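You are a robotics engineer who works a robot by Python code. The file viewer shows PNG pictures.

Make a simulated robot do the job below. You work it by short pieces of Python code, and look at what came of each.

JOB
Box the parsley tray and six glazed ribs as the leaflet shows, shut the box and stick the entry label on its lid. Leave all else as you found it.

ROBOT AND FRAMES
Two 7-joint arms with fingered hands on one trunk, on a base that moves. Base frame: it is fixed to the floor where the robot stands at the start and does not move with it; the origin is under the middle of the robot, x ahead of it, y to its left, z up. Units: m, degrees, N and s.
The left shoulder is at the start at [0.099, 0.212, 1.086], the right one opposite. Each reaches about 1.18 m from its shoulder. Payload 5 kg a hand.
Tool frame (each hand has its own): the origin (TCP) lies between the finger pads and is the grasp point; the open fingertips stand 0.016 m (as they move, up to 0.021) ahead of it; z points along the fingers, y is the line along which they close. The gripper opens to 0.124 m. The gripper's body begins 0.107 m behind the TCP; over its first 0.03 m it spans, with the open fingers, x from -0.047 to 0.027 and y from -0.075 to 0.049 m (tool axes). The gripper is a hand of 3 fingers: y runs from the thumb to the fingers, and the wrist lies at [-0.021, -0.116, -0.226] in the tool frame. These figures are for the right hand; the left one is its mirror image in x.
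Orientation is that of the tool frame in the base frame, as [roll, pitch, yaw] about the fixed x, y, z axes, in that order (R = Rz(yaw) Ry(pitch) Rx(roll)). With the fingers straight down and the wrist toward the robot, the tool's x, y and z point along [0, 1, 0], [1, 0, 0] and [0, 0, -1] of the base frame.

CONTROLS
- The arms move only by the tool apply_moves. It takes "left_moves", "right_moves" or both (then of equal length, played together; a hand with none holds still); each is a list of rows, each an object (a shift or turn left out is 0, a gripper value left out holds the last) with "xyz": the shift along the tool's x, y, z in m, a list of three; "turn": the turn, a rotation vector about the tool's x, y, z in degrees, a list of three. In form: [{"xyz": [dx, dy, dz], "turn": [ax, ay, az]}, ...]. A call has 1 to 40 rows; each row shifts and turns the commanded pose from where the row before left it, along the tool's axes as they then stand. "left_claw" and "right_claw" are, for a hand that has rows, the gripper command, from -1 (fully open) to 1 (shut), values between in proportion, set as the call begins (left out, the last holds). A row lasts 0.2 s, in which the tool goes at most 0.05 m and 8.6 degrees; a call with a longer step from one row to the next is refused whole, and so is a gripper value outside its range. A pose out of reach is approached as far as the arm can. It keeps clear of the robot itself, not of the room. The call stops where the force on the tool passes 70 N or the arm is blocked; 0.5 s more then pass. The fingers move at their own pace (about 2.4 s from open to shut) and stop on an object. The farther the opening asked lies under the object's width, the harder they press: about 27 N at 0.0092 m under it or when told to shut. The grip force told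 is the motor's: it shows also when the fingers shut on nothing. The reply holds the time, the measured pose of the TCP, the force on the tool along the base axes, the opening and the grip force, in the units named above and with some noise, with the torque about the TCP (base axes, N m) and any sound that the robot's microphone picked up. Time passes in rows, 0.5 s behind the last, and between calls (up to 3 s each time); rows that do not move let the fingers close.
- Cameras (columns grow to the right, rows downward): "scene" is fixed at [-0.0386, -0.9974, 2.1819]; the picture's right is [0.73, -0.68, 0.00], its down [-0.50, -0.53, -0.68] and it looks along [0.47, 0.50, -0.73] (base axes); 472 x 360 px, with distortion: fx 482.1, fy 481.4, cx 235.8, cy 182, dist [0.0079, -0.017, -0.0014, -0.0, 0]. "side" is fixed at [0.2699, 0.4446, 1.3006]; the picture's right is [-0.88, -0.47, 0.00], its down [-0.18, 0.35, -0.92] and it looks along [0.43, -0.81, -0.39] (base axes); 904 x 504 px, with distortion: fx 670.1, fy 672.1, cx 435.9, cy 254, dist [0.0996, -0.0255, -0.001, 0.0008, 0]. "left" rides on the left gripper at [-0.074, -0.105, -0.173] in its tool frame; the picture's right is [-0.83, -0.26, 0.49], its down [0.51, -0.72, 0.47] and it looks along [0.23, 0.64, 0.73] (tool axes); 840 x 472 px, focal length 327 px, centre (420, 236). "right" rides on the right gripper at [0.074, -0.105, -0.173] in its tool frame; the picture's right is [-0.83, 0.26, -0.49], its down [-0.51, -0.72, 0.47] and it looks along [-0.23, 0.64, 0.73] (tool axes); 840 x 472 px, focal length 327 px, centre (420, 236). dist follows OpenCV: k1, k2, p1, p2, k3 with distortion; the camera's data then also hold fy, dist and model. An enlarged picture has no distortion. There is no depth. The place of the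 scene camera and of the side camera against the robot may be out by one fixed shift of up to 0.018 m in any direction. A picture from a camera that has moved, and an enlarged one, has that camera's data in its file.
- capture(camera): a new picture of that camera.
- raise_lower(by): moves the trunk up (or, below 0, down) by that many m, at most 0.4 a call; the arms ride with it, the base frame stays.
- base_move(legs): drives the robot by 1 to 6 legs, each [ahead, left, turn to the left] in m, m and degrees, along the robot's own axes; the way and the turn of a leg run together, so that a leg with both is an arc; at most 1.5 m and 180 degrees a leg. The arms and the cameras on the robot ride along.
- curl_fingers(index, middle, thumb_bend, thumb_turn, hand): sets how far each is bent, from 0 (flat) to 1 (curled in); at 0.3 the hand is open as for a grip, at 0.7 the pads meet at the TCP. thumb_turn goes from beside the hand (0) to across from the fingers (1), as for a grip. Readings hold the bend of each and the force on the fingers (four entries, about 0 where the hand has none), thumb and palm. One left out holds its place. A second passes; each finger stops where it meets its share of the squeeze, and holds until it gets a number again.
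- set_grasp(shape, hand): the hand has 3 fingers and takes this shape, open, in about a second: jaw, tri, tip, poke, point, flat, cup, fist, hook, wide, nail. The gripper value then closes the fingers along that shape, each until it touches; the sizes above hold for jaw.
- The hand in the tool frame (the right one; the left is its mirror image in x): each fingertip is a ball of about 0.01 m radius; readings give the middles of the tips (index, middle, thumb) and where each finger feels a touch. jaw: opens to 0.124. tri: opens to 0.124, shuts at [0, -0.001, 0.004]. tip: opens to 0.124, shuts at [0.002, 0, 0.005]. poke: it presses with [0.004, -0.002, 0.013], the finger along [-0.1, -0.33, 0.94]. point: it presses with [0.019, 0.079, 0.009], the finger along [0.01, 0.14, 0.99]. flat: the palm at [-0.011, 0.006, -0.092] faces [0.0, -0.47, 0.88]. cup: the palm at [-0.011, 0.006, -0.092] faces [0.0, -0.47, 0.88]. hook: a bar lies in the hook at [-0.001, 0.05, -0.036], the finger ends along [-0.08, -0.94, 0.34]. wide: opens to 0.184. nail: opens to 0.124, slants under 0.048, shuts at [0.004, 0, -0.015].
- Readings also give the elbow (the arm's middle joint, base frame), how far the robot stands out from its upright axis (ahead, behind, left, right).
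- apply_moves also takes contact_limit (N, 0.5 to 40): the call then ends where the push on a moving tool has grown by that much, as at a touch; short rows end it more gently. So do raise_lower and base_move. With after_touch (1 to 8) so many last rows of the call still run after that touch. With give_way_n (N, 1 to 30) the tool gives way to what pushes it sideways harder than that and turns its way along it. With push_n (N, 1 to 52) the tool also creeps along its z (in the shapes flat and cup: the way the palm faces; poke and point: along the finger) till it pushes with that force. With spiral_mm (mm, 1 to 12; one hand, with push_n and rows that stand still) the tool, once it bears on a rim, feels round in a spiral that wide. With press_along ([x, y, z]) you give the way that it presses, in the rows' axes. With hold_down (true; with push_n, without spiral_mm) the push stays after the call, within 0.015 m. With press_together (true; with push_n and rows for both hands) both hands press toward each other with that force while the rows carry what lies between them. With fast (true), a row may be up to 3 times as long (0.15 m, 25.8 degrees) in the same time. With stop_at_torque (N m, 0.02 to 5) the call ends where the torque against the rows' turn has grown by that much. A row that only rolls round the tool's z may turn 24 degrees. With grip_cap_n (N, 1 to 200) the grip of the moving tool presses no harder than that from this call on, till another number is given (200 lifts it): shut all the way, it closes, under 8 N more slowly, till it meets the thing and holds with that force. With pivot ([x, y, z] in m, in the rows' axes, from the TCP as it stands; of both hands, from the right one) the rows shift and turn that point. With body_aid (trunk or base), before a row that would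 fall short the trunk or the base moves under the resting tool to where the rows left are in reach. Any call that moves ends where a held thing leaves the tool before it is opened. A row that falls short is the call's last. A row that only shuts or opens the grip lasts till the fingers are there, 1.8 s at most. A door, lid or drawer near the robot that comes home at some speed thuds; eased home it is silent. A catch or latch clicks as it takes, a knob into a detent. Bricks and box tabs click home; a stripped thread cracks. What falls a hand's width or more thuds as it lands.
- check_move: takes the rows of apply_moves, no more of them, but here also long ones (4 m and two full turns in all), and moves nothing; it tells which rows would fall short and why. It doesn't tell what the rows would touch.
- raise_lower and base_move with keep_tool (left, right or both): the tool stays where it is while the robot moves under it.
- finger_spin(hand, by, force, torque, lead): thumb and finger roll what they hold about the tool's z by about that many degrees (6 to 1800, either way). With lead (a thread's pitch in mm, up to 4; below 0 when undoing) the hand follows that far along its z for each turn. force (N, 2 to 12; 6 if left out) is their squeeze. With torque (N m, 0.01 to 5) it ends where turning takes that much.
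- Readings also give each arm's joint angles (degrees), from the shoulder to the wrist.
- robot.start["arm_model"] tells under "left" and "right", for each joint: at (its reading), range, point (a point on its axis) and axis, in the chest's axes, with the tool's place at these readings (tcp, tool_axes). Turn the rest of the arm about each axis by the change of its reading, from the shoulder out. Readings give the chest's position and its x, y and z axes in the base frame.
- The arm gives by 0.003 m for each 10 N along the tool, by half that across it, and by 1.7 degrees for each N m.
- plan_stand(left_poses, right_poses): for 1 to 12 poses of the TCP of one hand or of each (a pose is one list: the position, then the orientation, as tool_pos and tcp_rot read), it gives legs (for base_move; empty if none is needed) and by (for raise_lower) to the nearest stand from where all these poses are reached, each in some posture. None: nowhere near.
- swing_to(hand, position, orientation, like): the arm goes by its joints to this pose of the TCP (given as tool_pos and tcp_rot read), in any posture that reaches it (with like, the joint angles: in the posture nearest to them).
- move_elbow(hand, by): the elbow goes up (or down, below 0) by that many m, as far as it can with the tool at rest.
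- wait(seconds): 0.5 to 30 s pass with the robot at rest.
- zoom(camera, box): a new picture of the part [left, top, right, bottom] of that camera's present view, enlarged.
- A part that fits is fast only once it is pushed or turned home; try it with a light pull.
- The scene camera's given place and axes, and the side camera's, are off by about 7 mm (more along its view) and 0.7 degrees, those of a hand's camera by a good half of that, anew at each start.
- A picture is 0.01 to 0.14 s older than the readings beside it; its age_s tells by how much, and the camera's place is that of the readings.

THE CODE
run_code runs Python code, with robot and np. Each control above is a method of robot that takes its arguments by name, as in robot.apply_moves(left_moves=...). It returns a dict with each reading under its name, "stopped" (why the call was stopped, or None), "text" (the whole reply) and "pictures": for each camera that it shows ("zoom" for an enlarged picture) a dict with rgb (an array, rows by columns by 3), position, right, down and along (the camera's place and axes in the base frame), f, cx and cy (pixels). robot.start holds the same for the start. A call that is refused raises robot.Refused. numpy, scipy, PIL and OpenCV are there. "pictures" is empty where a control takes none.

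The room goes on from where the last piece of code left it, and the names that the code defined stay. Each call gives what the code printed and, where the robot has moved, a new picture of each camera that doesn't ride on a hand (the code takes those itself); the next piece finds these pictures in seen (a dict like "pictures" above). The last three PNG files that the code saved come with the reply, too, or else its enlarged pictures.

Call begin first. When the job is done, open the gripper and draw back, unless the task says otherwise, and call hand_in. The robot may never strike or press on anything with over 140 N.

Request:
begin()

```text
The code runs in /workdir/runs/start0.
time: 0.0
left_tool_pos: [0.7402, 0.1327, 1.1328]
left_tcp_rot: [180.0, 0.0, 90.0]
left_force: [-0.1, 0.4, 0.4]
left_torque: [-0.02, 0.01, 0.02]
left_gripper_width: 0.124
left_grip_force: 0.1
left_shape: jaw
left_bend: [0.3, 0.3, 0.3, 0.97]
left_finger forces: [0.0, 0.0, 0.1, 0.1, 0.0, 0.1]
left_fingertips: [[-0.0087, 0.0708, 0.0044], [0.0159, 0.0707, 0.0049], [0.0004, -0.0721, 0.0017]]
left_joint angles: [118.7, 33.9, -43.4, 108.9, 58.8, -115.2, 52.7]
left_elbow: [0.5107, 0.4574, 1.0607]
right_tool_pos: [0.5745, -0.5539, 1.09]
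right_tcp_rot: [-180.0, -0.1, 90.0]
right_force: [0.7, 0.7, 0.0]
right_torque: [-0.03, 0.0, 0.0]
right_gripper_width: 0.1237
right_grip_force: 0.0
right_shape: jaw
right_bend: [0.3, 0.3, 0.3, 0.97]
right_finger forces: [0.0, 0.1, 0.1, 0.1, 0.0, 0.0]
right_fingertips: [[0.0089, 0.0712, 0.0039], [-0.0154, 0.0732, 0.0048], [0.0006, -0.0718, 0.0018]]
right_joint angles: [28.0, 83.4, 44.5, 114.2, 85.5, -91.1, 19.5]
right_elbow: [0.1193, -0.6914, 1.0533]
trunk travel left (down, up): [-0.275, 0.288]
robot x, y, heading: [-0.0009, -0.001, 0.2]
stands out: [0.835, 0.297, 0.552, 0.767]
chest position: [0.0835, 0.0006, 1.0979]
chest axes: [[0.8074, 0.0, -0.59], [0.0, 1.0, 0.0], [0.59, 0.0, 0.8074]]
at 0 s; pictures: scene, side
```

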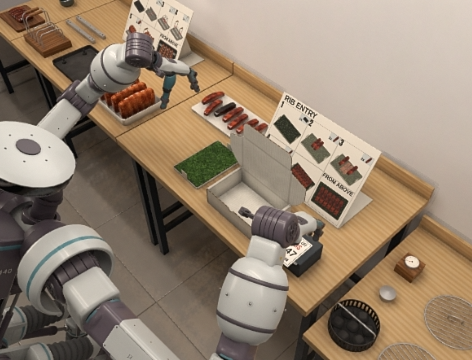

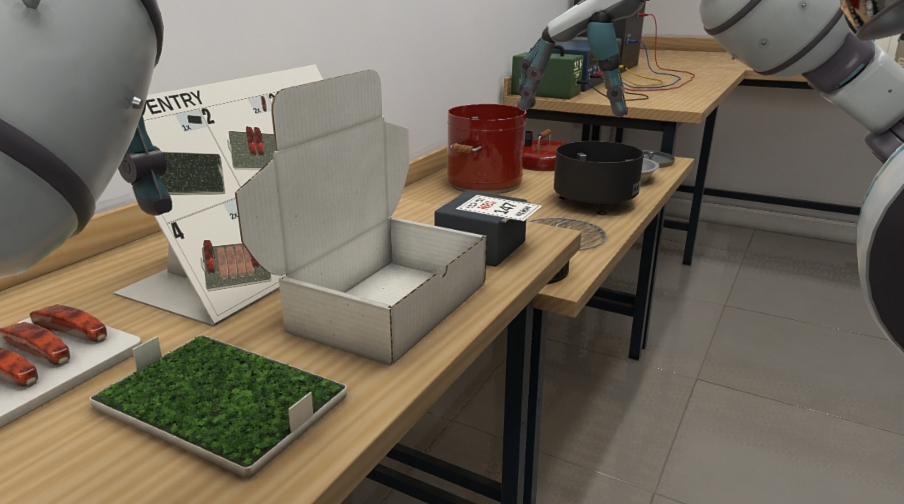

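```python
from PIL import Image
import cv2, json
def sv(p,name,scale=1):
    im=Image.fromarray(p['rgb'] if isinstance(p,dict) else p)
    if scale!=1: im=im.resize((int(im.width*scale),int(im.height*scale)),Image.LANCZOS)
    im.save(name)
print(robot.start.keys())
print(robot.start['arm_model'])
z1=robot.zoom(camera='scene',box=[260,85,385,235]);
print({k:(v if k!='rgb' else v.shape) for k,v in z1['pictures']['zoom'].items()})
z2=robot.zoom(camera='scene',box=[165,80,285,200])
z3=robot.zoom(camera='scene',box=[80,0,215,135])
```

```text
dict_keys(['stopped', 'text', 'time', 'left_tool_pos', 'left_tcp_rot', 'left_force', 'left_torque', 'left_gripper_width', 'left_grip_force', 'left_shape', 'left_bend', 'left_finger forces', 'left_fingertips', 'left_joint angles', 'left_elbow', 'right_tool_pos', 'right_tcp_rot', 'right_force', 'right_torque', 'right_gripper_width', 'right_grip_force', 'right_shape', 'right_bend', 'right_finger forces', 'right_fingertips', 'right_joint angles', 'right_elbow', 'trunk travel left (down, up)', 'robot x, y, heading', 'stands out', 'chest position', 'chest axes', 'pictures', 'arm_model'])
{'left': {'at': [118.72, 33.93, -43.39, 108.9, 58.84, -115.17, 52.73], 'range': [[-66.0, 170.0], [-23.0, 147.0], [-147.0, 147.0], [2.0, 144.0], [-164.0, 164.0], [-115.0, 115.0], [-172.0, 172.0]], 'point': [[0.02, 0.1279, 0.0], [0.02, 0.2117, 0.0], [0.1244, 0.2918, 0.0572], [0.3676, 0.4583, 0.2202], [0.3572, 0.3688, 0.3349], [0.2827, 0.1526, 0.5295], [0.3354, 0.1526, 0.5136]], 'axis': [[0.0, -1.0, 0.0], [-0.4805, 0.0, 0.877], [-0.7277, -0.5581, -0.3987], [0.6858, -0.603, -0.4076], [0.2479, 0.7201, -0.6481], [-0.2306, -0.6059, -0.7614], [-0.957, -0.0001, 0.29]], 'slides': [False, False, False, False, False, False, False], 'tcp': [0.5092, 0.1313, 0.4157], 'tool_axes':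 [[-0.0002, 1.0, -0.0003], [0.8076, 0.0004, 0.5898], [0.5898, -0.0001, -0.8076]]}, 'right': {'at': [27.97, 83.43, 44.53, 114.21, 85.45, -91.1, 19.51], 'range': [[-66.0, 170.0], [-23.0, 147.0], [-147.0, 147.0], [2.0, 144.0], [-164.0, 164.0], [-115.0, 115.0], [-172.0, 172.0]], 'point': [[0.02, -0.128, 0.0], [0.02, -0.2117, 0.0], [0.0277, -0.3543, -0.0145], [0.0566, -0.6899, -0.0143], [0.0987, -0.6764, 0.1247], [0.1751, -0.576, 0.3972], [0.2277, -0.576, 0.3812]], 'axis': [[0.0, -1.0, 0.0], [-0.8832, 0.0, -0.4689], [0.0537, -0.9934, -0.1011], [-0.9515, -0.0816, 0.2967], [0.2543, 0.3342, 0.9075], [0.0972, -0.9425, 0.3198], [0.9572, 0.0005, -0.2896]], 'slides': [False, False, False, False, False, False, False], 'tcp': [0.4016, -0.5546, 0.2834], 'tool_axes': [[-0.0005, 1.0, -0.0002], [0.8073, 0.0006, 0.5901], [0.5901, 0.0001, -0.8073]]}}
{'position': array([-0.0386, -0.9974,  2.1819]), 'right': array([ 0.731 , -0.6823,  0.    ]), 'down': array([-0.4988, -0.5344, -0.6824]), 'along': array([ 0.4656,  0.4989, -0.731 ]), 'f': 1146.9, 'cx': 29.7, 'cy': 230.7, 'age_s': 0.07, 'rgb': (357, 472, 3)}
at 0 s; pictures: 002_zoom.png, 003_zoom.png, 004_zoom.png
```

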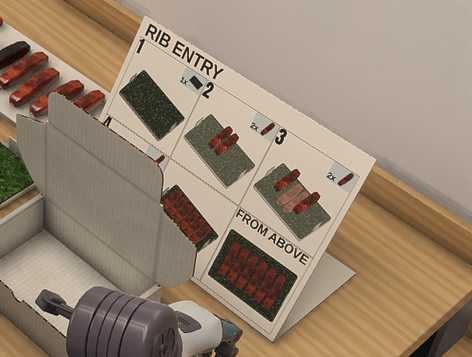

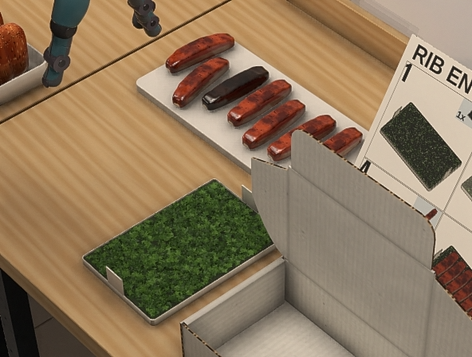

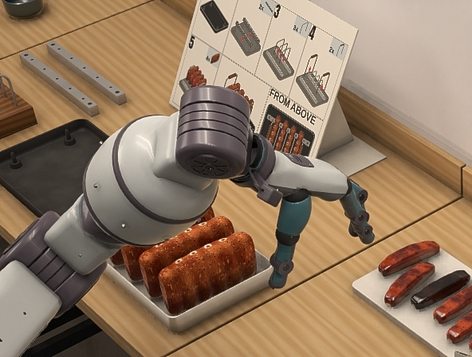

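```python
l=robot.capture(camera='left');r=robot.capture(camera='right')
sv(l['pictures']['left'],'l.png');sv(r['pictures']['right'],'r.png')
for p in (l['pictures']['left'],r['pictures']['right'],robot.start['pictures']['side']):print({k:(v if k!='rgb' else v.shape) for k,v in p.items()})
z=robot.zoom(camera='side',box=[100,50,360,330]); sv(z['pictures']['zoom'],'z.png')
```

```text
{'position': array([0.6352, 0.0581, 1.3066]), 'right': array([-0.2618, -0.8308, -0.4912]), 'down': array([-0.7221,  0.5062, -0.4714]), 'along': array([ 0.6403,  0.2313, -0.7325]), 'f': 327.4, 'cx': 420.0, 'cy': 236.0, 'age_s': 0.032, 'rgb': (472, 840, 3)}
{'position': array([ 0.4698, -0.4815,  1.2637]), 'right': array([ 0.2612, -0.8303,  0.4923]), 'down': array([-0.7207, -0.507 , -0.4727]), 'along': array([ 0.6422, -0.2314, -0.7308]), 'f': 327.4, 'cx': 420.0, 'cy': 236.0, 'age_s': 0.046, 'rgb': (472, 840, 3)}
{'position': array([0.2699, 0.4446, 1.3006]), 'right': array([-0.8818, -0.4716,  0.    ]), 'down': array([-0.1846,  0.3451, -0.9203]), 'along': array([ 0.434 , -0.8115, -0.3913]), 'f': 670.1, 'cx': 435.9, 'cy': 254.0, 'fy': 672.1, 'dist': array([ 0.0996, -0.0255, -0.001 ,  0.0008,  0.    ]), 'model': 'radial', 'age_s': 0.059, 'rgb': (504, 904, 3)}
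at 0 s; pictures: l.png, r.png, z.png
```

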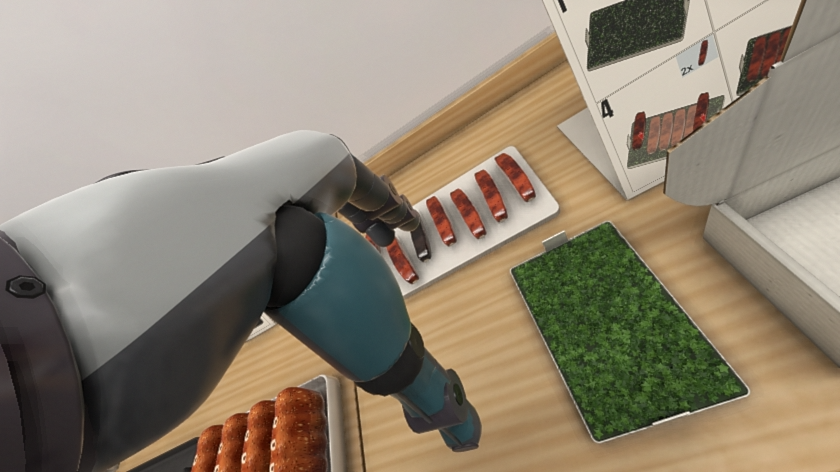

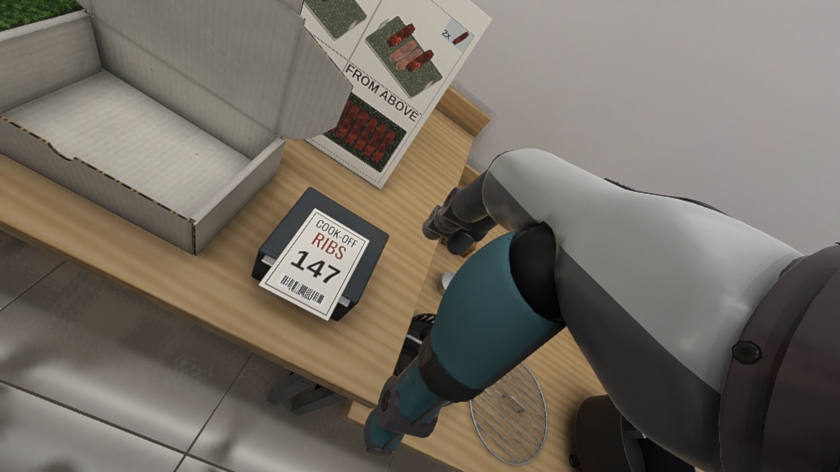

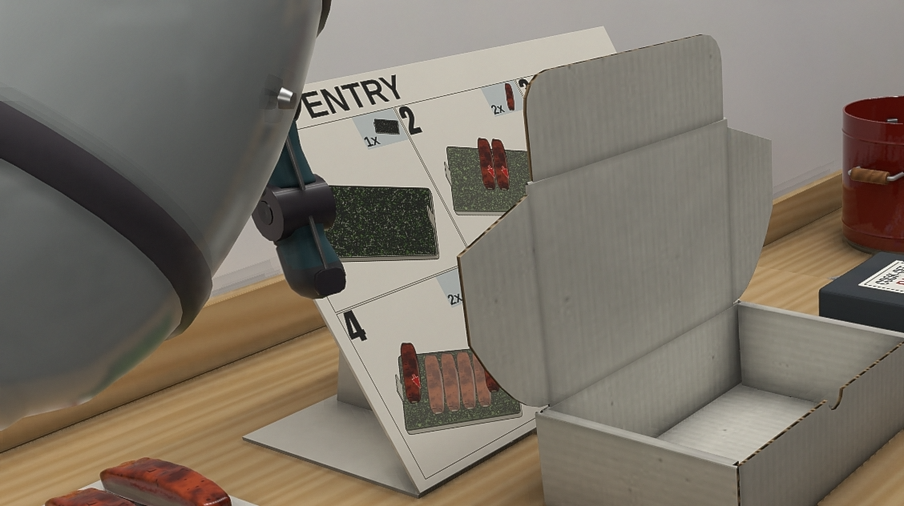

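```python
z=robot.zoom(camera='right',box=[290,0,500,190]); sv(z['pictures']['zoom'],'z1.png')
z=robot.zoom(camera='left',box=[540,0,840,200]); sv(z['pictures']['zoom'],'z2.png')
z=robot.zoom(camera='side',box=[400,150,600,290]); sv(z['pictures']['zoom'],'z3.png')
```

```text
at 0 s; pictures: z1.png, z2.png, z3.png
```

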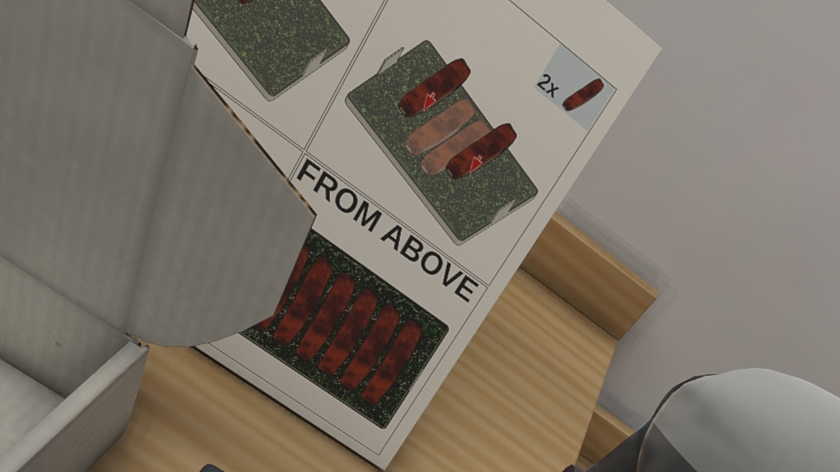

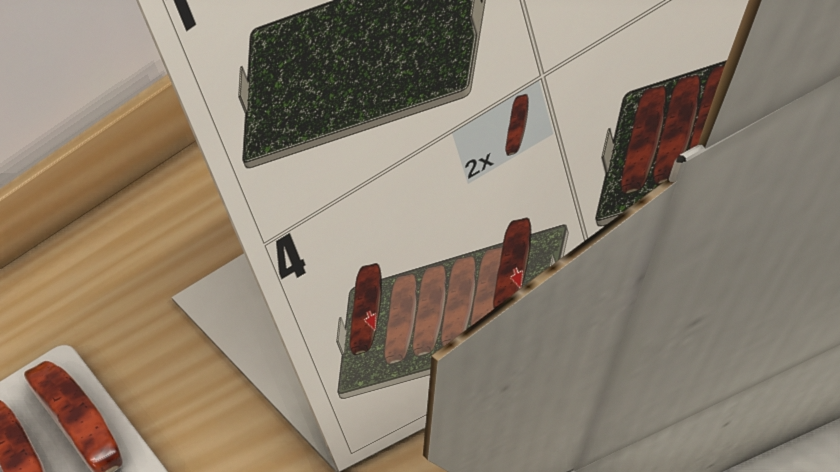

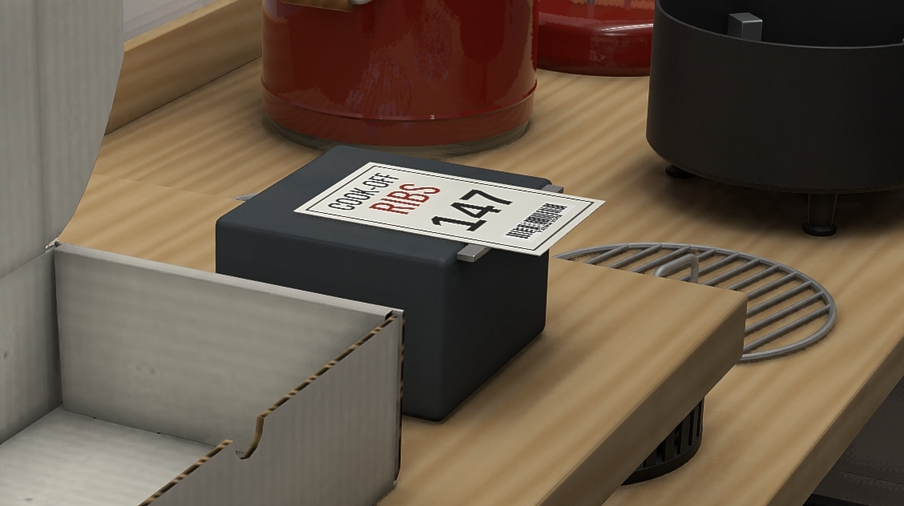

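```python
from scipy.spatial.transform import Rotation as Rot
np.set_printoptions(precision=4,suppress=True,linewidth=150)
def ray(p,u,v):
    fx=p['f'];fy=p.get('fy',fx)
    if 'dist' in p:
        K=np.array([[fx,0,p['cx']],[0,fy,p['cy']],[0,0,1.]])
        x,y=cv2.undistortPoints(np.array([[[u,v]]],float),K,np.array(p['dist'],float))[0,0]
    else: x=(u-p['cx'])/fx;y=(v-p['cy'])/fy
    d=np.array(p['along'])+x*np.array(p['right'])+y*np.array(p['down'])
    return np.array(p['position']),d/np.linalg.norm(d)
def onz(p,u,v,z):
    o,d=ray(p,u,v);return o+d*(z-o[2])/d[2]
def tri(*obs):
    A=np.zeros((3,3));b=np.zeros(3);R=[]
    for p,u,v in obs:
        o,d=ray(p,u,v);M=np.eye(3)-np.outer(d,d);A+=M;b+=M@o;R.append((o,M))
    x=np.linalg.solve(A,b)
    return x,np.array([np.linalg.norm(M@(x-o)) for o,M in R])
def proj(p,X):
    X=np.atleast_2d(X)-np.array(p['position'])
    z=X@np.array(p['along']);x=X@np.array(p['right'])/z;y=X@np.array(p['down'])/z
    if 'dist' in p:
        k1,k2,p1,p2,k3=p['dist'];r2=x*x+y*y;f=1+k1*r2+k2*r2*r2+k3*r2**3
        x,y=x*f+2*p1*x*y+p2*(r2+2*x*x),y*f+p1*(r2+2*y*y)+2*p2*x*y
    return np.stack([p['cx']+p['f']*x,p['cy']+p.get('fy',p['f'])*y],1)
S0=robot.start['pictures']['side'];C0=robot.start['pictures']['scene'];L0=l['pictures']['left'];R0=r['pictures']['right']
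print('tray corners')
for s,ll in [((91,399),(511,270)),((201,335),(609,221)),((347,386),(750,394)),((247,471),(596,442))]:
    print(tri((S0,*s),(L0,*ll)))
print('box')
print('front right top',tri((S0,486,236),(R0,192,221)))
print('back right top',tri((S0,390,218),(R0,283,139)))
print('back left top',tri((S0,280,278),(L0,712,205)))
print('back left bot',tri((S0,284,331),(L0,704,236)))
print('front right bot',tri((S0,485,282),(R0,195,255)))
print('label',tri((S0,541,206),(R0,328,320)),tri((S0,524,221),(R0,259,285)),tri((S0,457,208),(R0,315,208)),tri((S0,476,195),(R0,368,237)))
```

```text
tray corners
(array([0.8655, 0.0845, 0.8821]), array([0.0029, 0.0029]))
(array([ 0.856 , -0.0542,  0.8898]), array([0.0023, 0.0023]))
(array([ 0.6423, -0.0469,  0.8878]), array([0.0013, 0.0013]))
(array([0.6508, 0.0928, 0.8797]), array([0.0009, 0.0009]))
box
front right top (array([ 0.6211, -0.3699,  0.9501]), array([0.004, 0.004]))
back right top (array([ 0.7795, -0.3719,  0.9451]), array([0.0083, 0.0083]))
back left top (array([ 0.7829, -0.1155,  0.9563]), array([0.0002, 0.0002]))
back left bot (array([ 0.7884, -0.1215,  0.8794]), array([0.0012, 0.0012]))
front right bot (array([ 0.6215, -0.3715,  0.878 ]), array([0.0035, 0.0035]))
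label (array([ 0.5942, -0.521 ,  0.9537]), array([0.004, 0.004])) (array([ 0.5953, -0.4504,  0.9514]), array([0.0038, 0.0038])) (array([ 0.706 , -0.4513,  0.9511]), array([0.0063, 0.0063])) (array([ 0.7057, -0.5197,  0.9534]), array([0.0055, 0.0055]))
at 0 s; pictures: none, as the robot has not moved
```

```python
ST={}
def upd(r):
    for k,v in r.items():
        if k not in('pictures','text'): ST[k]=v
    return r
upd(robot.start)
RD=np.array([[0,1,0],[1,0,0],[0,0,-1.]])
def rz(a):return Rot.from_euler('z',a,degrees=True).as_matrix()
def ry(a):return Rot.from_euler('y',a,degrees=True).as_matrix()
def rx(a):return Rot.from_euler('x',a,degrees=True).as_matrix()
def pose(h):
    return np.array(ST[h+'_tool_pos'],float),Rot.from_euler('xyz',ST[h+'_tcp_rot'],degrees=True).as_matrix()
def eul(R):return Rot.from_matrix(R).as_euler('xyz',degrees=True).tolist()
def nseg(p0,R0,p1,R1,step,astep):
    return max(1,int(np.ceil(np.linalg.norm(np.array(p1)-p0)/step-1e-6)),int(np.ceil(np.degrees(Rot.from_matrix(R0.T@R1).magnitude())/astep-1e-6)))
def interp(p0,R0,p1,R1,n):
    rv=Rot.from_matrix(R0.T@R1).as_rotvec()
    return [(p0+(np.array(p1)-p0)*i/n,R0@Rot.from_rotvec(rv*i/n).as_matrix()) for i in range(1,n+1)]
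def torows(p,R,seq):
    rows=[]
    for q,Q in seq:
        rows.append({'xyz':(R.T@(q-p)).tolist(),'turn':np.degrees(Rot.from_matrix(R.T@Q).as_rotvec()).tolist()});p,R=q,Q
    return rows
def status(h):
    print(h,'pos',ST[h+'_tool_pos'],'rot',ST[h+'_tcp_rot'],'F',ST[h+'_force'],'T',ST[h+'_torque'],'w',ST[h+'_gripper_width'],'g',ST[h+'_grip_force'],'ff',ST[h+'_finger forces'],'stop:',ST['stopped'])
def path(h,wps,step=0.04,astep=7,start=None):
    p,R=start or pose(h);seq=[];a,A=p,R
    for q,Q in wps:
        q=a if q is None else np.array(q,float);Q=A if Q is None else Q
        seq+=interp(a,A,q,Q,nseg(a,A,q,Q,step,astep));a,A=q,Q
    return torows(p,R,seq)
def mv(h,p=None,R=None,step=0.04,astep=7,claw=None,wps=None,hold=0,quiet=False,**kw):
    rows=path(h,wps or [(p,R)],step,astep)+[{'xyz':[0,0,0]}]*hold
    while rows:
        a={h+'_moves':rows[:40]};rows=rows[40:]
        if claw is not None:a[h+'_claw']=claw
        r=upd(robot.apply_moves(**a,**kw))
        if r['stopped']:break
    if not quiet or r['stopped']:status(h)
    return r
def rel(h,d,**kw):return mv(h,pose(h)[0]+np.array(d),**kw)
def chk(h,p=None,R=None,wps=None,start=None):
    r=robot.check_move(**{h+'_moves':path(h,wps or [(p,R)],0.1,20,start)});print(r['text']);return r
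def cap(c,name=None):
    p=robot.capture(camera=c)['pictures'][c]
    if name:sv(p,name)
    return p
def zm(c,box,name=None):
    p=robot.zoom(camera=c,box=[int(b) for b in box])['pictures']['zoom']
    if name:sv(p,name)
    return p
def claw(h,v,n=1,**kw):
    r=upd(robot.apply_moves(**{h+'_moves':[{'xyz':[0,0,0]}]*n,h+'_claw':v},**kw));status(h);return r
chk('right',[0.55,-0.33,1.25],RD)
chk('left',[0.80,0.17,1.13],RD)
r=mv('right',wps=[([0.55,-0.55,1.25],RD),([0.55,-0.33,1.25],RD)])
print(r['text'])
R1=cap('right','r.png')
```

```text
every row is in reach
right fingertips at the last pose, as now bent (base frame): [[0.621, -0.321, 1.246], [0.622, -0.346, 1.245], [0.478, -0.33, 1.248]]
every row is in reach
left fingertips at the last pose, as now bent (base frame): [[0.87, 0.16, 1.126], [0.87, 0.185, 1.125], [0.727, 0.169, 1.128]]
right pos [0.5483, -0.3298, 1.2486] rot [-180.0, -0.1, 90.0] F [0.2, -0.1, 0.0] T [-0.03, 0.0, 0.0] w 0.1235 g 0.0 ff [0.0, 0.1, 0.0, 0.0, 0.0, 0.1] stop: None
time: 3.3
left_tool_pos: [0.7402, 0.1328, 1.1328]
left_tcp_rot: [180.0, 0.0, 90.0]
left_force: [-0.9, 0.3, -0.3]
left_torque: [0.01, 0.01, -0.01]
left_gripper_width: 0.124
left_grip_force: 0.1
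left_shape: jaw
left_bend: [0.3, 0.3, 0.3, 0.97]
left_finger forces: [0.0, 0.0, 0.0, 0.0, 0.0, 0.1]
left_fingertips: [[-0.0087, 0.0708, 0.0044], [0.0159, 0.0707, 0.0049], [0.0004, -0.0721, 0.0017]]
left_joint angles: [118.9, 33.9, -43.3, 108.9, 58.9, -115.3, 52.7]
left_elbow: [0.5107, 0.4574, 1.0607]
right_tool_pos: [0.5483, -0.3298, 1.2486]
right_tcp_rot: [-180.0, -0.1, 90.0]
right_force: [0.2, -0.1, 0.0]
right_torque: [-0.03, 0.0, 0.0]
right_gripper_width: 0.1235
right_grip_force: 0.0
right_shape: jaw
right_bend: [0.3, 0.3, 0.3, 0.97]
right_finger forces: [0.0, 0.1, 0.0, 0.0, 0.0, 0.1]
right_fingertips: [[0.0089, 0.0712, 0.0039], [-0.0154, 0.0732, 0.0048], [0.0006, -0.0718, 0.0018]]
right_joint angles: [29.2, 113.3, 49.9, 118.8, 106.2, -85.0, 45.2]
right_elbow: [0.147, -0.6417, 1.2984]
right joints allow a turn about the tool's z of: [110.0, -140.0]
trunk travel left (down, up): [-0.275, 0.288]
robot x, y, heading: [-0.0009, -0.001, 0.2]
stands out: [0.835, 0.297, 0.552, 0.732]
chest position: [0.0826, 0.0, 1.0959]
chest axes: [[0.8068, 0.0, -0.5908], [0.0, 1.0, 0.0], [0.5908, 0.0, 0.8068]]
at 3 s; pictures: scene, side, r.png
```

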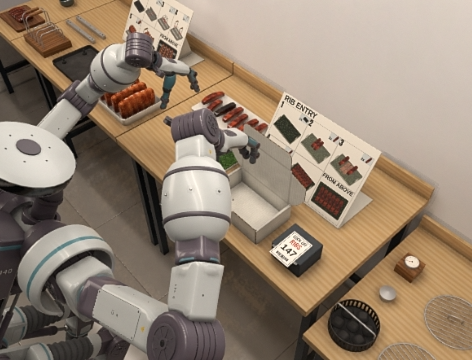

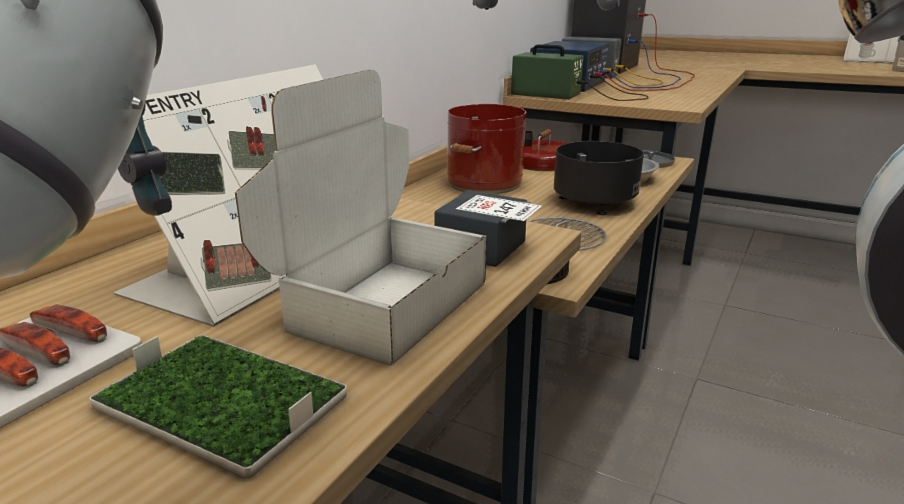

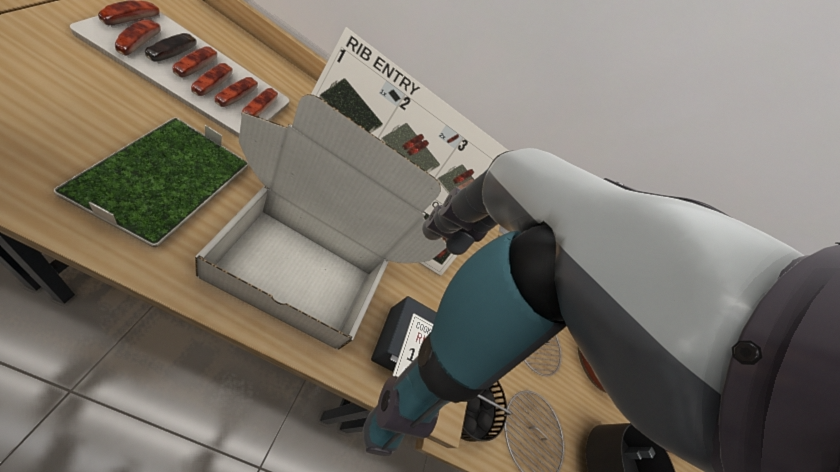

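```python
Zb=zm('right',[170,85,470,355],'z1.png')
Zr=zm('right',[60,0,300,135],'z2.png')
Zs=zm('side',[220,55,500,370],'z3.png')
```

```text
at 3 s; pictures: z1.png, z2.png, z3.png
```

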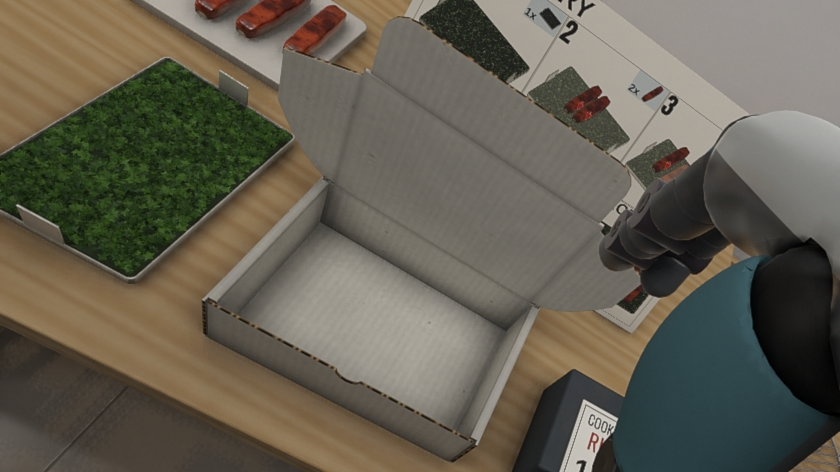

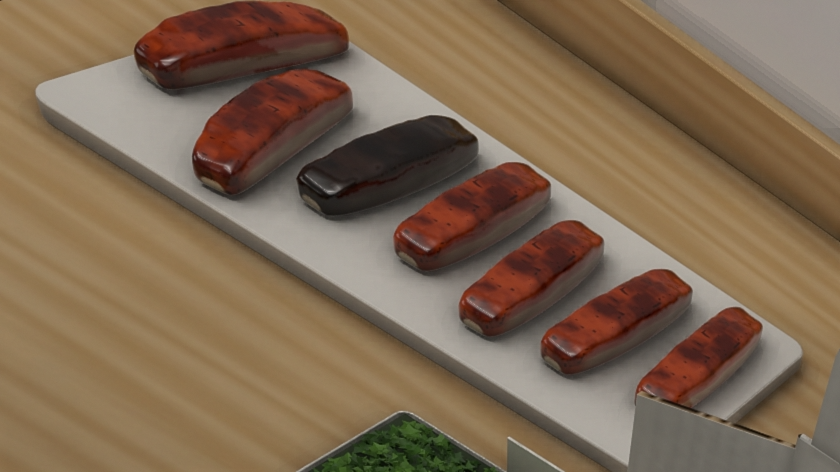

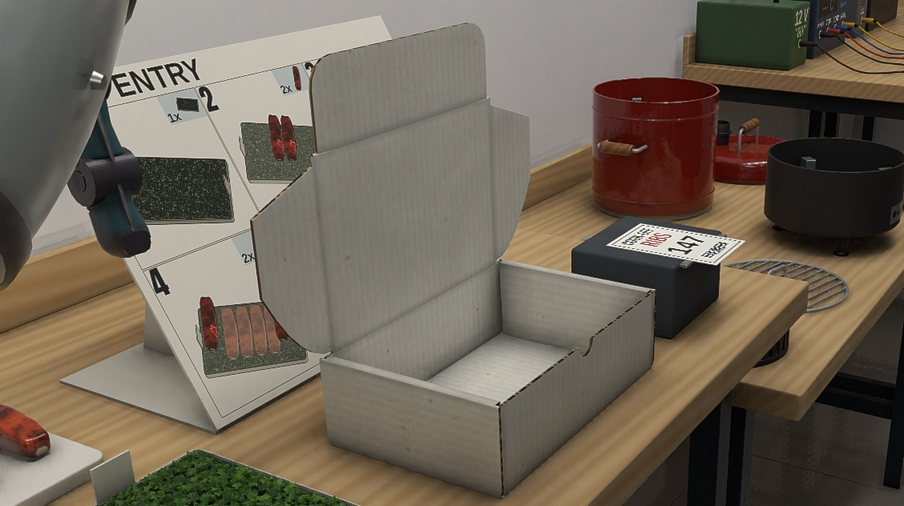

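```python
for n,a,b in [('back left top',(323,356),(325,179)),('back right top',(499,260),(535,306)),('front left top',(499,405),(204,300)),('front right top',(655,291),(475,442)),
 ('front left bot',(502,496),(204,334)),('inner back right floor',(502,332),(506,331)),('lid top left',(313,154),(367,70)),('lid top right',(489,98),(603,224)),
 ('left flap tip',(251,219),(285,49)),('notch',(580,353),(348,381))]:
    print(n,tri((Zs,*a),(Zb,*b)))
print('tuck top left approx',tri((Zs,330,53),(Zb,405,17)))
print('leaflet top left',tri((R1,348,27),(C0,284,92)))
for u,v in [(36,92),(800,350),(350,45)]:print(onz(Zr,u,v,0.889))
for a,b in [((148,75),(345,35)),((210,185),(340,85)),((310,205),(470,135)),((405,260),(545,180)),((470,325),(598,240)),((550,365),(688,285))]:
    print(onz(Zr,*a,0.9),onz(Zr,*b,0.905))
```

```text
back left top (array([ 0.7833, -0.1268,  0.9482]), array([0.0078, 0.0078]))
back right top (array([ 0.771 , -0.3583,  0.9548]), array([0.0064, 0.0064]))
front left top (array([ 0.627 , -0.1227,  0.9496]), array([0.0047, 0.0047]))
front right top (array([ 0.6172, -0.3577,  0.9556]), array([0.0022, 0.0022]))
front left bot (array([ 0.6272, -0.1216,  0.8774]), array([0.0035, 0.0035]))
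inner back right floor (array([ 0.7695, -0.3553,  0.8848]), array([0.0048, 0.0048]))
lid top left (array([ 0.783 , -0.1366,  1.1002]), array([0.0089, 0.0089]))
lid top right (array([ 0.7718, -0.3504,  1.1045]), array([0.0068, 0.0068]))
left flap tip (array([ 0.786 , -0.0735,  1.0693]), array([0.0091, 0.0091]))
notch (array([ 0.6255, -0.2431,  0.9401]), array([0.0062, 0.0062]))
tuck top left approx (array([ 0.7748, -0.1535,  1.1683]), array([0.0088, 0.0088]))
leaflet top left (array([ 1.0546, -0.0855,  1.1213]), array([0.0161, 0.0161]))
[0.9021 0.2929 0.889 ]
[ 1.0505 -0.0279  0.889 ]
[1.0583 0.2606 0.889 ]
[0.9413 0.2716 0.9   ] [1.0447 0.2515 0.905 ]
[0.8999 0.2075 0.9   ] [1.0075 0.2258 0.905 ]
[0.9239 0.1776 0.9   ] [1.0317 0.1707 0.905 ]
[0.9263 0.1303 0.9   ] [1.0347 0.1284 0.905 ]
[0.9112 0.0849 0.9   ] [1.016  0.0839 0.905 ]
[0.9169 0.0453 0.9   ] [1.026  0.0345 0.905 ]
at 3 s; pictures: none, as the robot has not moved
```

```python
r=upd(robot.raise_lower(by=0.15));print(r['text'])
CAM={'right':(np.array([0.074,-0.105,-0.173]),np.array([[-0.83,0.26,-0.49],[-0.51,-0.72,0.47],[-0.23,0.64,0.73]])),
     'left':(np.array([-0.074,-0.105,-0.173]),np.array([[-0.83,-0.26,0.49],[0.51,-0.72,0.47],[0.23,0.64,0.73]]))}
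def look(h,X,R,dist,px=None):
    c,A=CAM[h];u,v=px or ((270,220) if h=='right' else (570,220))
    d=A[2]+A[0]*(u-420)/327+A[1]*(v-236)/327;d/=np.linalg.norm(d)
    return np.array(X)-R@(c+d*dist)
T=[0.755,0.02,0.887]
for h in('left','right'):
  for yaw,tilt in [(0,0),(-40,0),(40,0),(-80,0),(80,0),(0,-25),(0,15)]:
    R=rz(yaw)@ry(tilt)@RD;print(h,yaw,tilt,look(h,T,R,0.45))
```

```text
time: 5.8
left_tool_pos: [0.7397, 0.1314, 1.2816]
left_tcp_rot: [179.9, 0.0, 90.2]
left_force: [-0.3, 0.4, -0.3]
left_torque: [-0.01, -0.02, 0.02]
left_gripper_width: 0.124
left_grip_force: 0.1
left_shape: jaw
left_bend: [0.3, 0.3, 0.3, 0.97]
left_finger forces: [0.0, 0.0, 0.0, 0.0, 0.0, 0.0]
left_fingertips: [[-0.0087, 0.0708, 0.0044], [0.0159, 0.0707, 0.0049], [0.0004, -0.0721, 0.0017]]
left_joint angles: [109.8, 31.6, -41.9, 105.1, 55.5, -115.0, 49.2]
left_elbow: [0.4947, 0.4414, 1.1982]
right_tool_pos: [0.5521, -0.3297, 1.3986]
right_tcp_rot: [179.8, 0.3, 90.1]
right_force: [-0.1, -0.4, -0.3]
right_torque: [0.01, 0.01, 0.0]
right_gripper_width: 0.1235
right_grip_force: 0.0
right_shape: jaw
right_bend: [0.3, 0.3, 0.3, 0.97]
right_finger forces: [0.1, 0.0, 0.0, 0.1, 0.1, 0.1]
right_fingertips: [[0.0089, 0.0712, 0.0039], [-0.0154, 0.0732, 0.0048], [0.0006, -0.0718, 0.0018]]
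right_joint angles: [29.8, 121.9, 33.9, 115.7, 111.1, -74.3, 40.9]
right_elbow: [0.095, -0.6051, 1.502]
trunk travel left (down, up): [-0.425, 0.138]
robot x, y, heading: [-0.0009, -0.001, 0.2]
stands out: [0.835, 0.261, 0.536, 0.704]
chest position: [0.0574, 0.0002, 1.239]
chest axes: [[0.8836, 0.0001, -0.4682], [-0.0001, 1.0, 0.0001], [0.4682, 0.0, 0.8836]]
left 0 0 [0.6324 0.1659 1.0955]
left -40 0 [0.7549 0.2106 1.0955]
left 40 0 [0.5673 0.053  1.0955]
left -80 0 [0.8774 0.1661 1.0955]
left 80 0 [ 0.59   -0.0754  1.0955]
left 0 -25 [0.5558 0.1659 1.0241]
left 0 15 [0.6905 0.1659 1.1201]
right 0 0 [ 0.6324 -0.1259  1.0955]
right -40 0 [ 0.5673 -0.013   1.0955]
right 40 0 [ 0.7549 -0.1706  1.0955]
right -80 0 [0.59   0.1154 1.0955]
right 80 0 [ 0.8774 -0.1261  1.0955]
right 0 -25 [ 0.5558 -0.1259  1.0241]
right 0 15 [ 0.6905 -0.1259  1.1201]
at 6 s; pictures: scene, side
```

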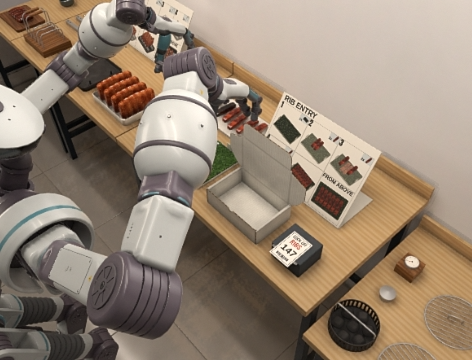

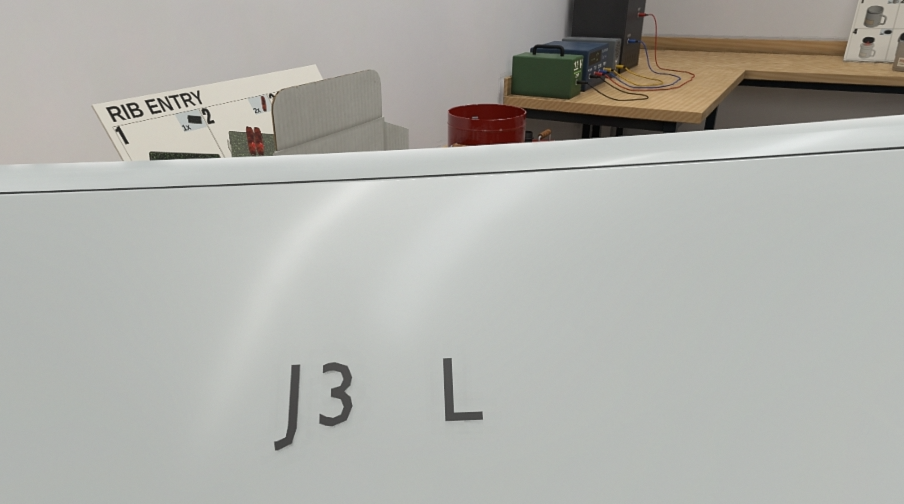

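```python
mv('right',[0.52,-0.55,1.25],RD)
VL=[]
def view(h,R,X=T,dist=0.45,px=None,lst=None,half=130):
    p=look(h,X,R,dist,px)
    c=robot.check_move(**{h+'_moves':path(h,[(p,R)],0.1,20)})
    if 'every row is in reach' not in c['text']:
        print('skip',c['text']);return
    mv(h,p,R,hold=2)
    full=cap(h);u,v=proj(full,X)[0]
    z=zm(h,[max(0,u-half*1.3),max(0,v-half),min(840,u+half*1.3),min(472,v+half)])
    lst.append((full,z));return z
for yaw,tilt in [(0,0),(0,-25),(40,0),(-40,0),(-70,0)]:
    z=view('left',rz(yaw)@ry(tilt)@RD,lst=VL)
def sheet(ps,name,cols=2,w=840):
    ims=[np.array(Image.fromarray(p['rgb'] if isinstance(p,dict) else p).resize((w,int(w*472/840)))) for p in ps]
    while len(ims)%cols:ims.append(ims[0]*0)
    Image.fromarray(np.vstack([np.hstack(ims[i:i+cols]) for i in range(0,len(ims),cols)])).save(name)
sheet([v[0] for v in VL],'s.png');sheet([v[1] for v in VL],'s2.png')
```

```text
right pos [0.5172, -0.5474, 1.2485] rot [179.9, -0.4, 90.2] F [0.2, 0.7, -0.4] T [0.0, -0.01, 0.01] w 0.1236 g 0.1 ff [0.1, 0.1, 0.1, 0.0, 0.0, 0.0] stop: None
left pos [0.629, 0.1663, 1.0969] rot [-179.9, 0.0, 89.6] F [1.1, -0.2, 0.2] T [0.03, 0.05, -0.01] w 0.124 g 0.2 ff [0.1, 0.1, 0.0, 0.0, 0.0, 0.0] stop: None
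skip left hand would fall short: row 2 (row 2: joint 4 at its end (1 is at the shoulder); short by 0.049 m and 11.0 degrees; the last pose is in reach with the trunk moved by 0.1 m; with body_aid the robot looks for a place from which the rows are in reach)
left fingertips at the last pose, as now bent (base frame): [[0.626, 0.158, 1.049], [0.627, 0.183, 1.048], [0.495, 0.167, 0.99]]
left pos [0.5695, 0.0532, 1.0942] rot [-180.0, -0.1, 130.3] F [-0.4, -0.7, 0.2] T [0.0, -0.01, -0.03] w 0.124 g 0.1 ff [0.0, 0.0, 0.0, 0.0, 0.0, 0.0] stop: None
left pos [0.7573, 0.2113, 1.0936] rot [179.9, -0.1, 49.8] F [1.0, 0.5, 0.2] T [0.0, -0.01, -0.02] w 0.124 g 0.0 ff [0.0, 0.0, 0.1, 0.1, 0.1, 0.0] stop: None
left pos [0.851, 0.1835, 1.0968] rot [179.9, -0.1, 20.1] F [0.8, 0.7, -0.3] T [0.03, -0.01, 0.01] w 0.124 g 0.1 ff [0.1, 0.0, 0.0, 0.0, 0.0, 0.0] stop: None
at 16 s; pictures: scene, side, s.png, s2.png
```

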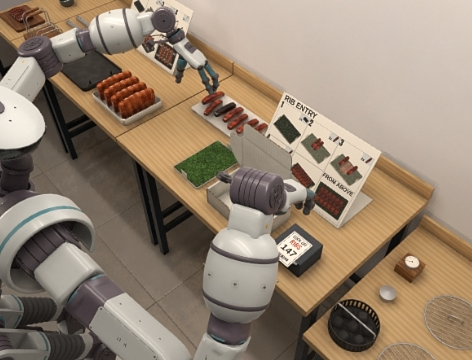

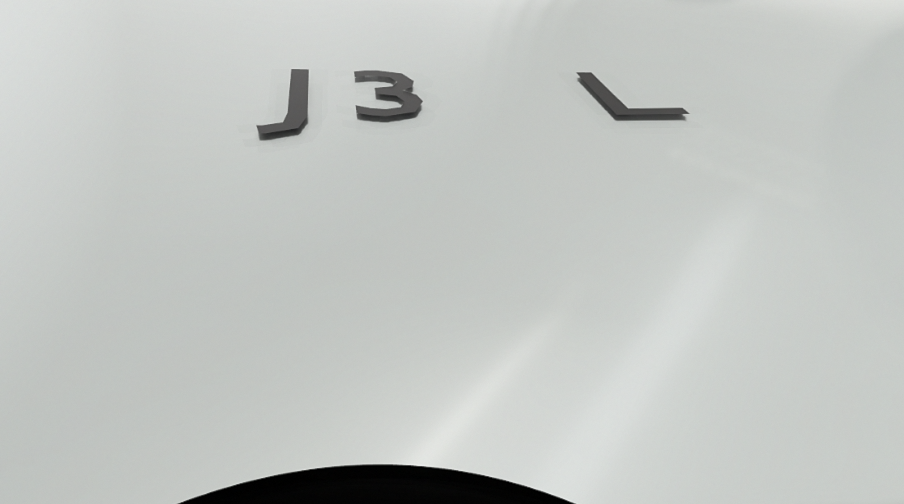

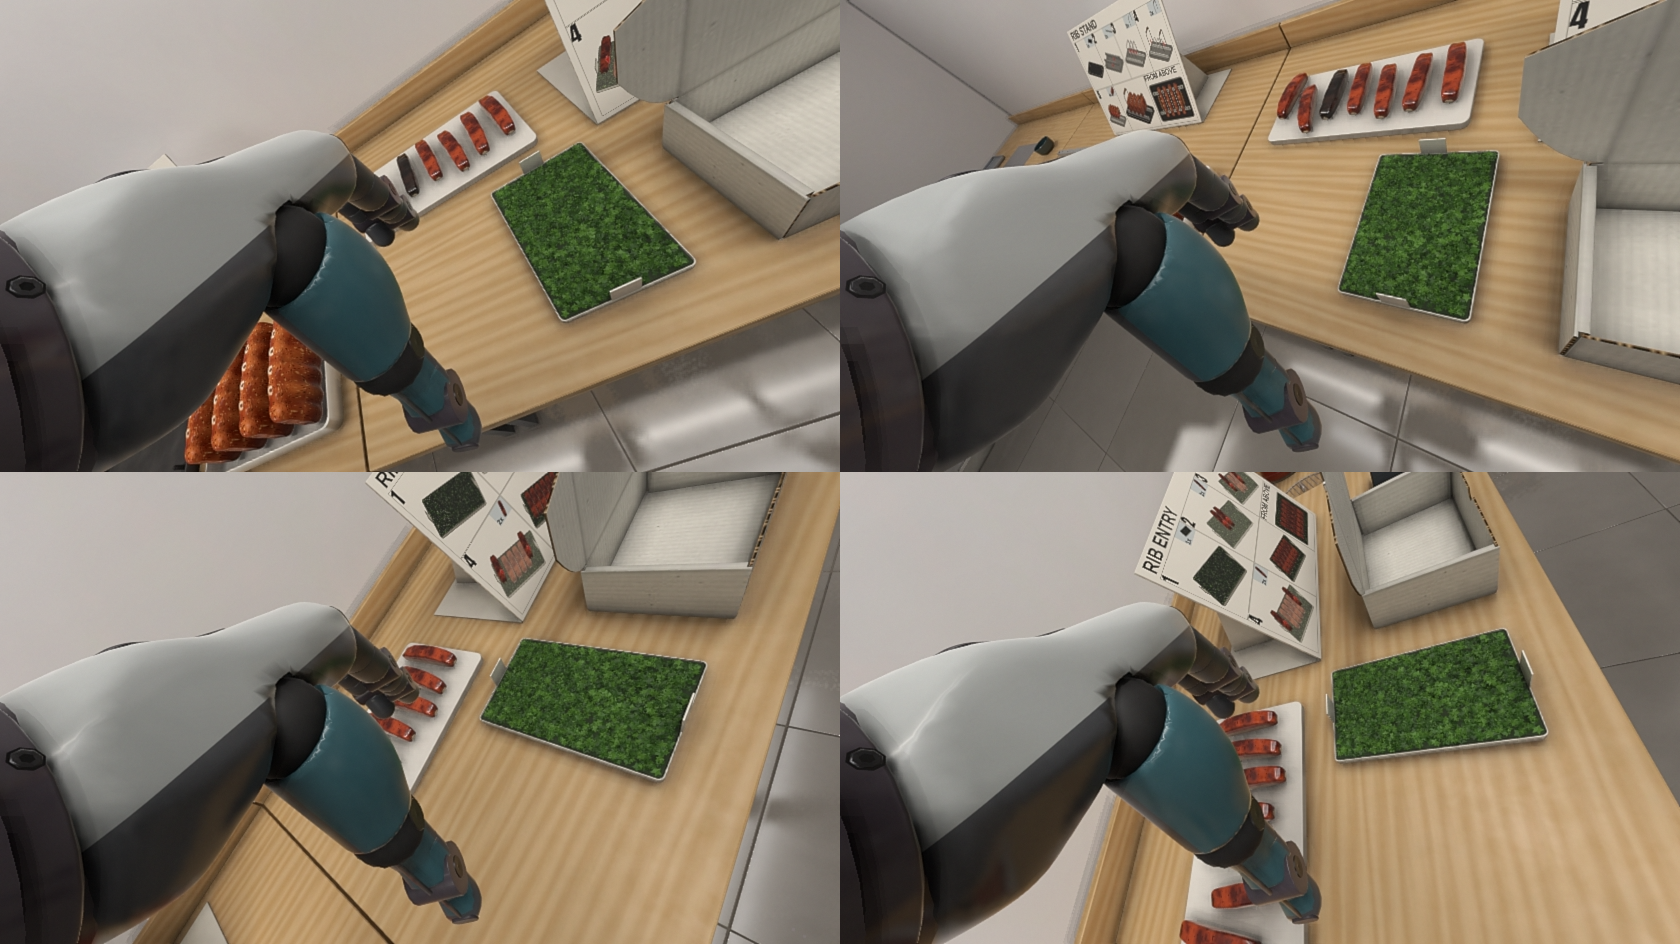

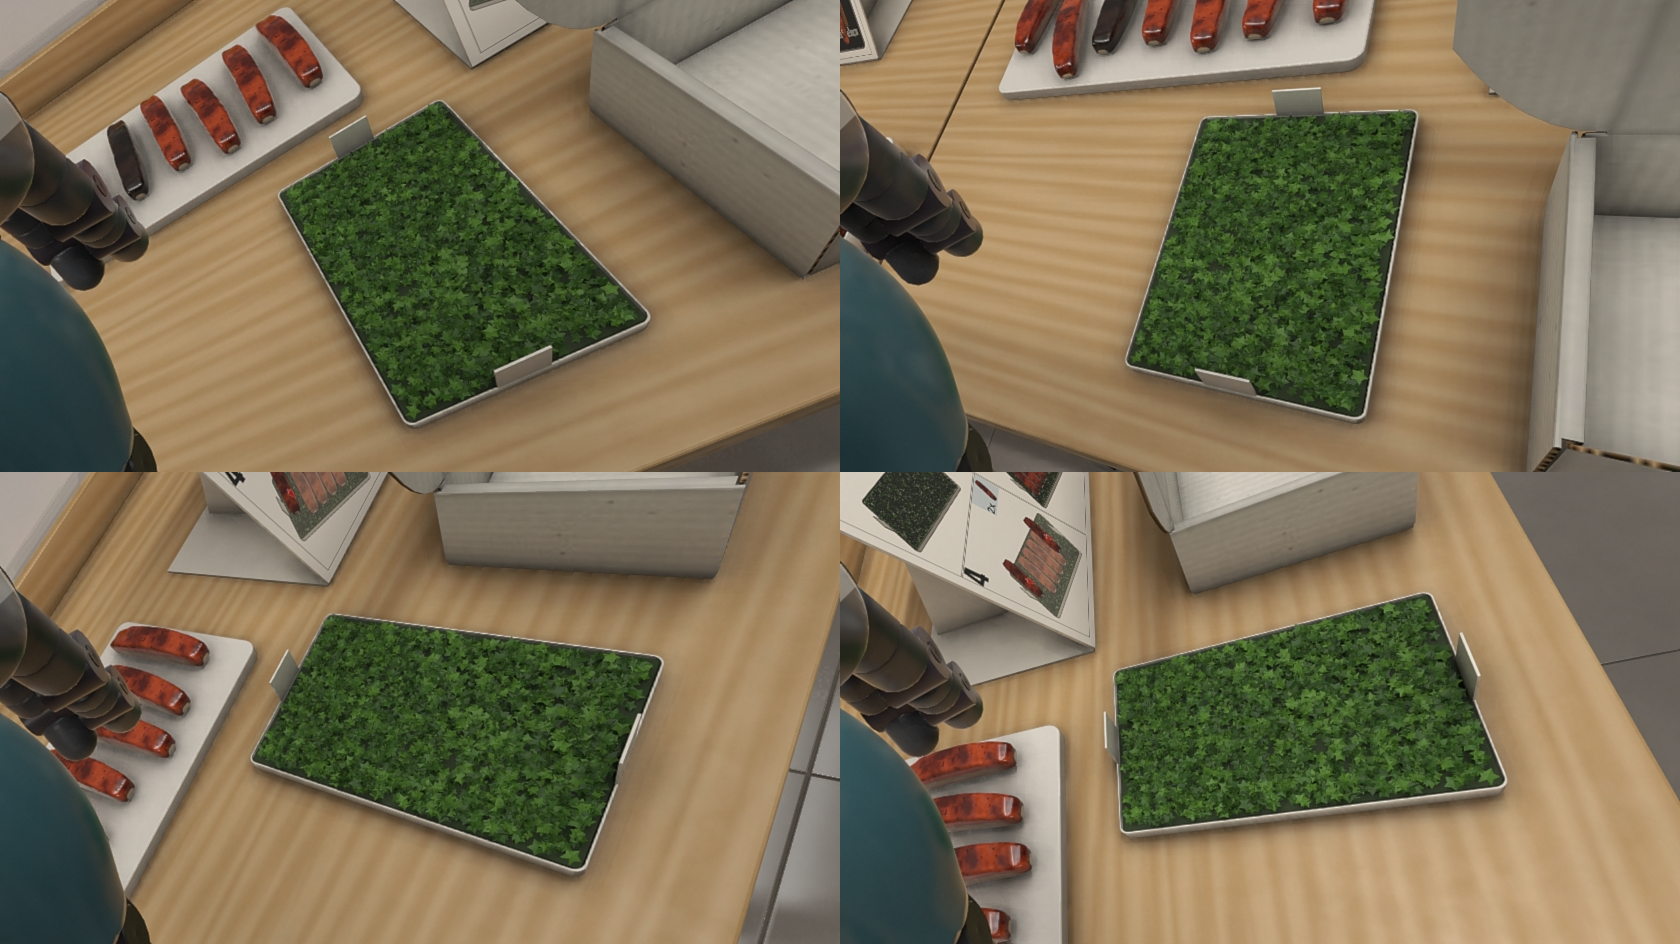

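```python
R=rz(-70)@ry(-20)@RD
chk('left',[0.85,0.08,1.12],R)
mv('left',[0.85,0.08,1.12],R,hold=2)
Lf=cap('left','l.png')
u,v=proj(Lf,[0.97,-0.25,1.0])[0];print(u,v)
Zl=zm('left',[u-150,max(0,v-120),u+150,v+120],'z1.png')
```

```text
every row is in reach
left fingertips at the last pose, as now bent (base frame): [[0.864, 0.015, 1.141], [0.888, 0.022, 1.14], [0.826, 0.145, 1.094]]
left pos [0.8493, 0.0854, 1.1177] rot [159.9, 0.2, 20.2] F [-0.5, -0.9, 0.0] T [-0.01, 0.01, -0.01] w 0.1241 g 0.0 ff [0.0, 0.0, 0.0, 0.0, 0.0, 0.0] stop: None
441.6193339545156 200.97294070072584
at 18 s; pictures: scene, side, l.png, z1.png
```

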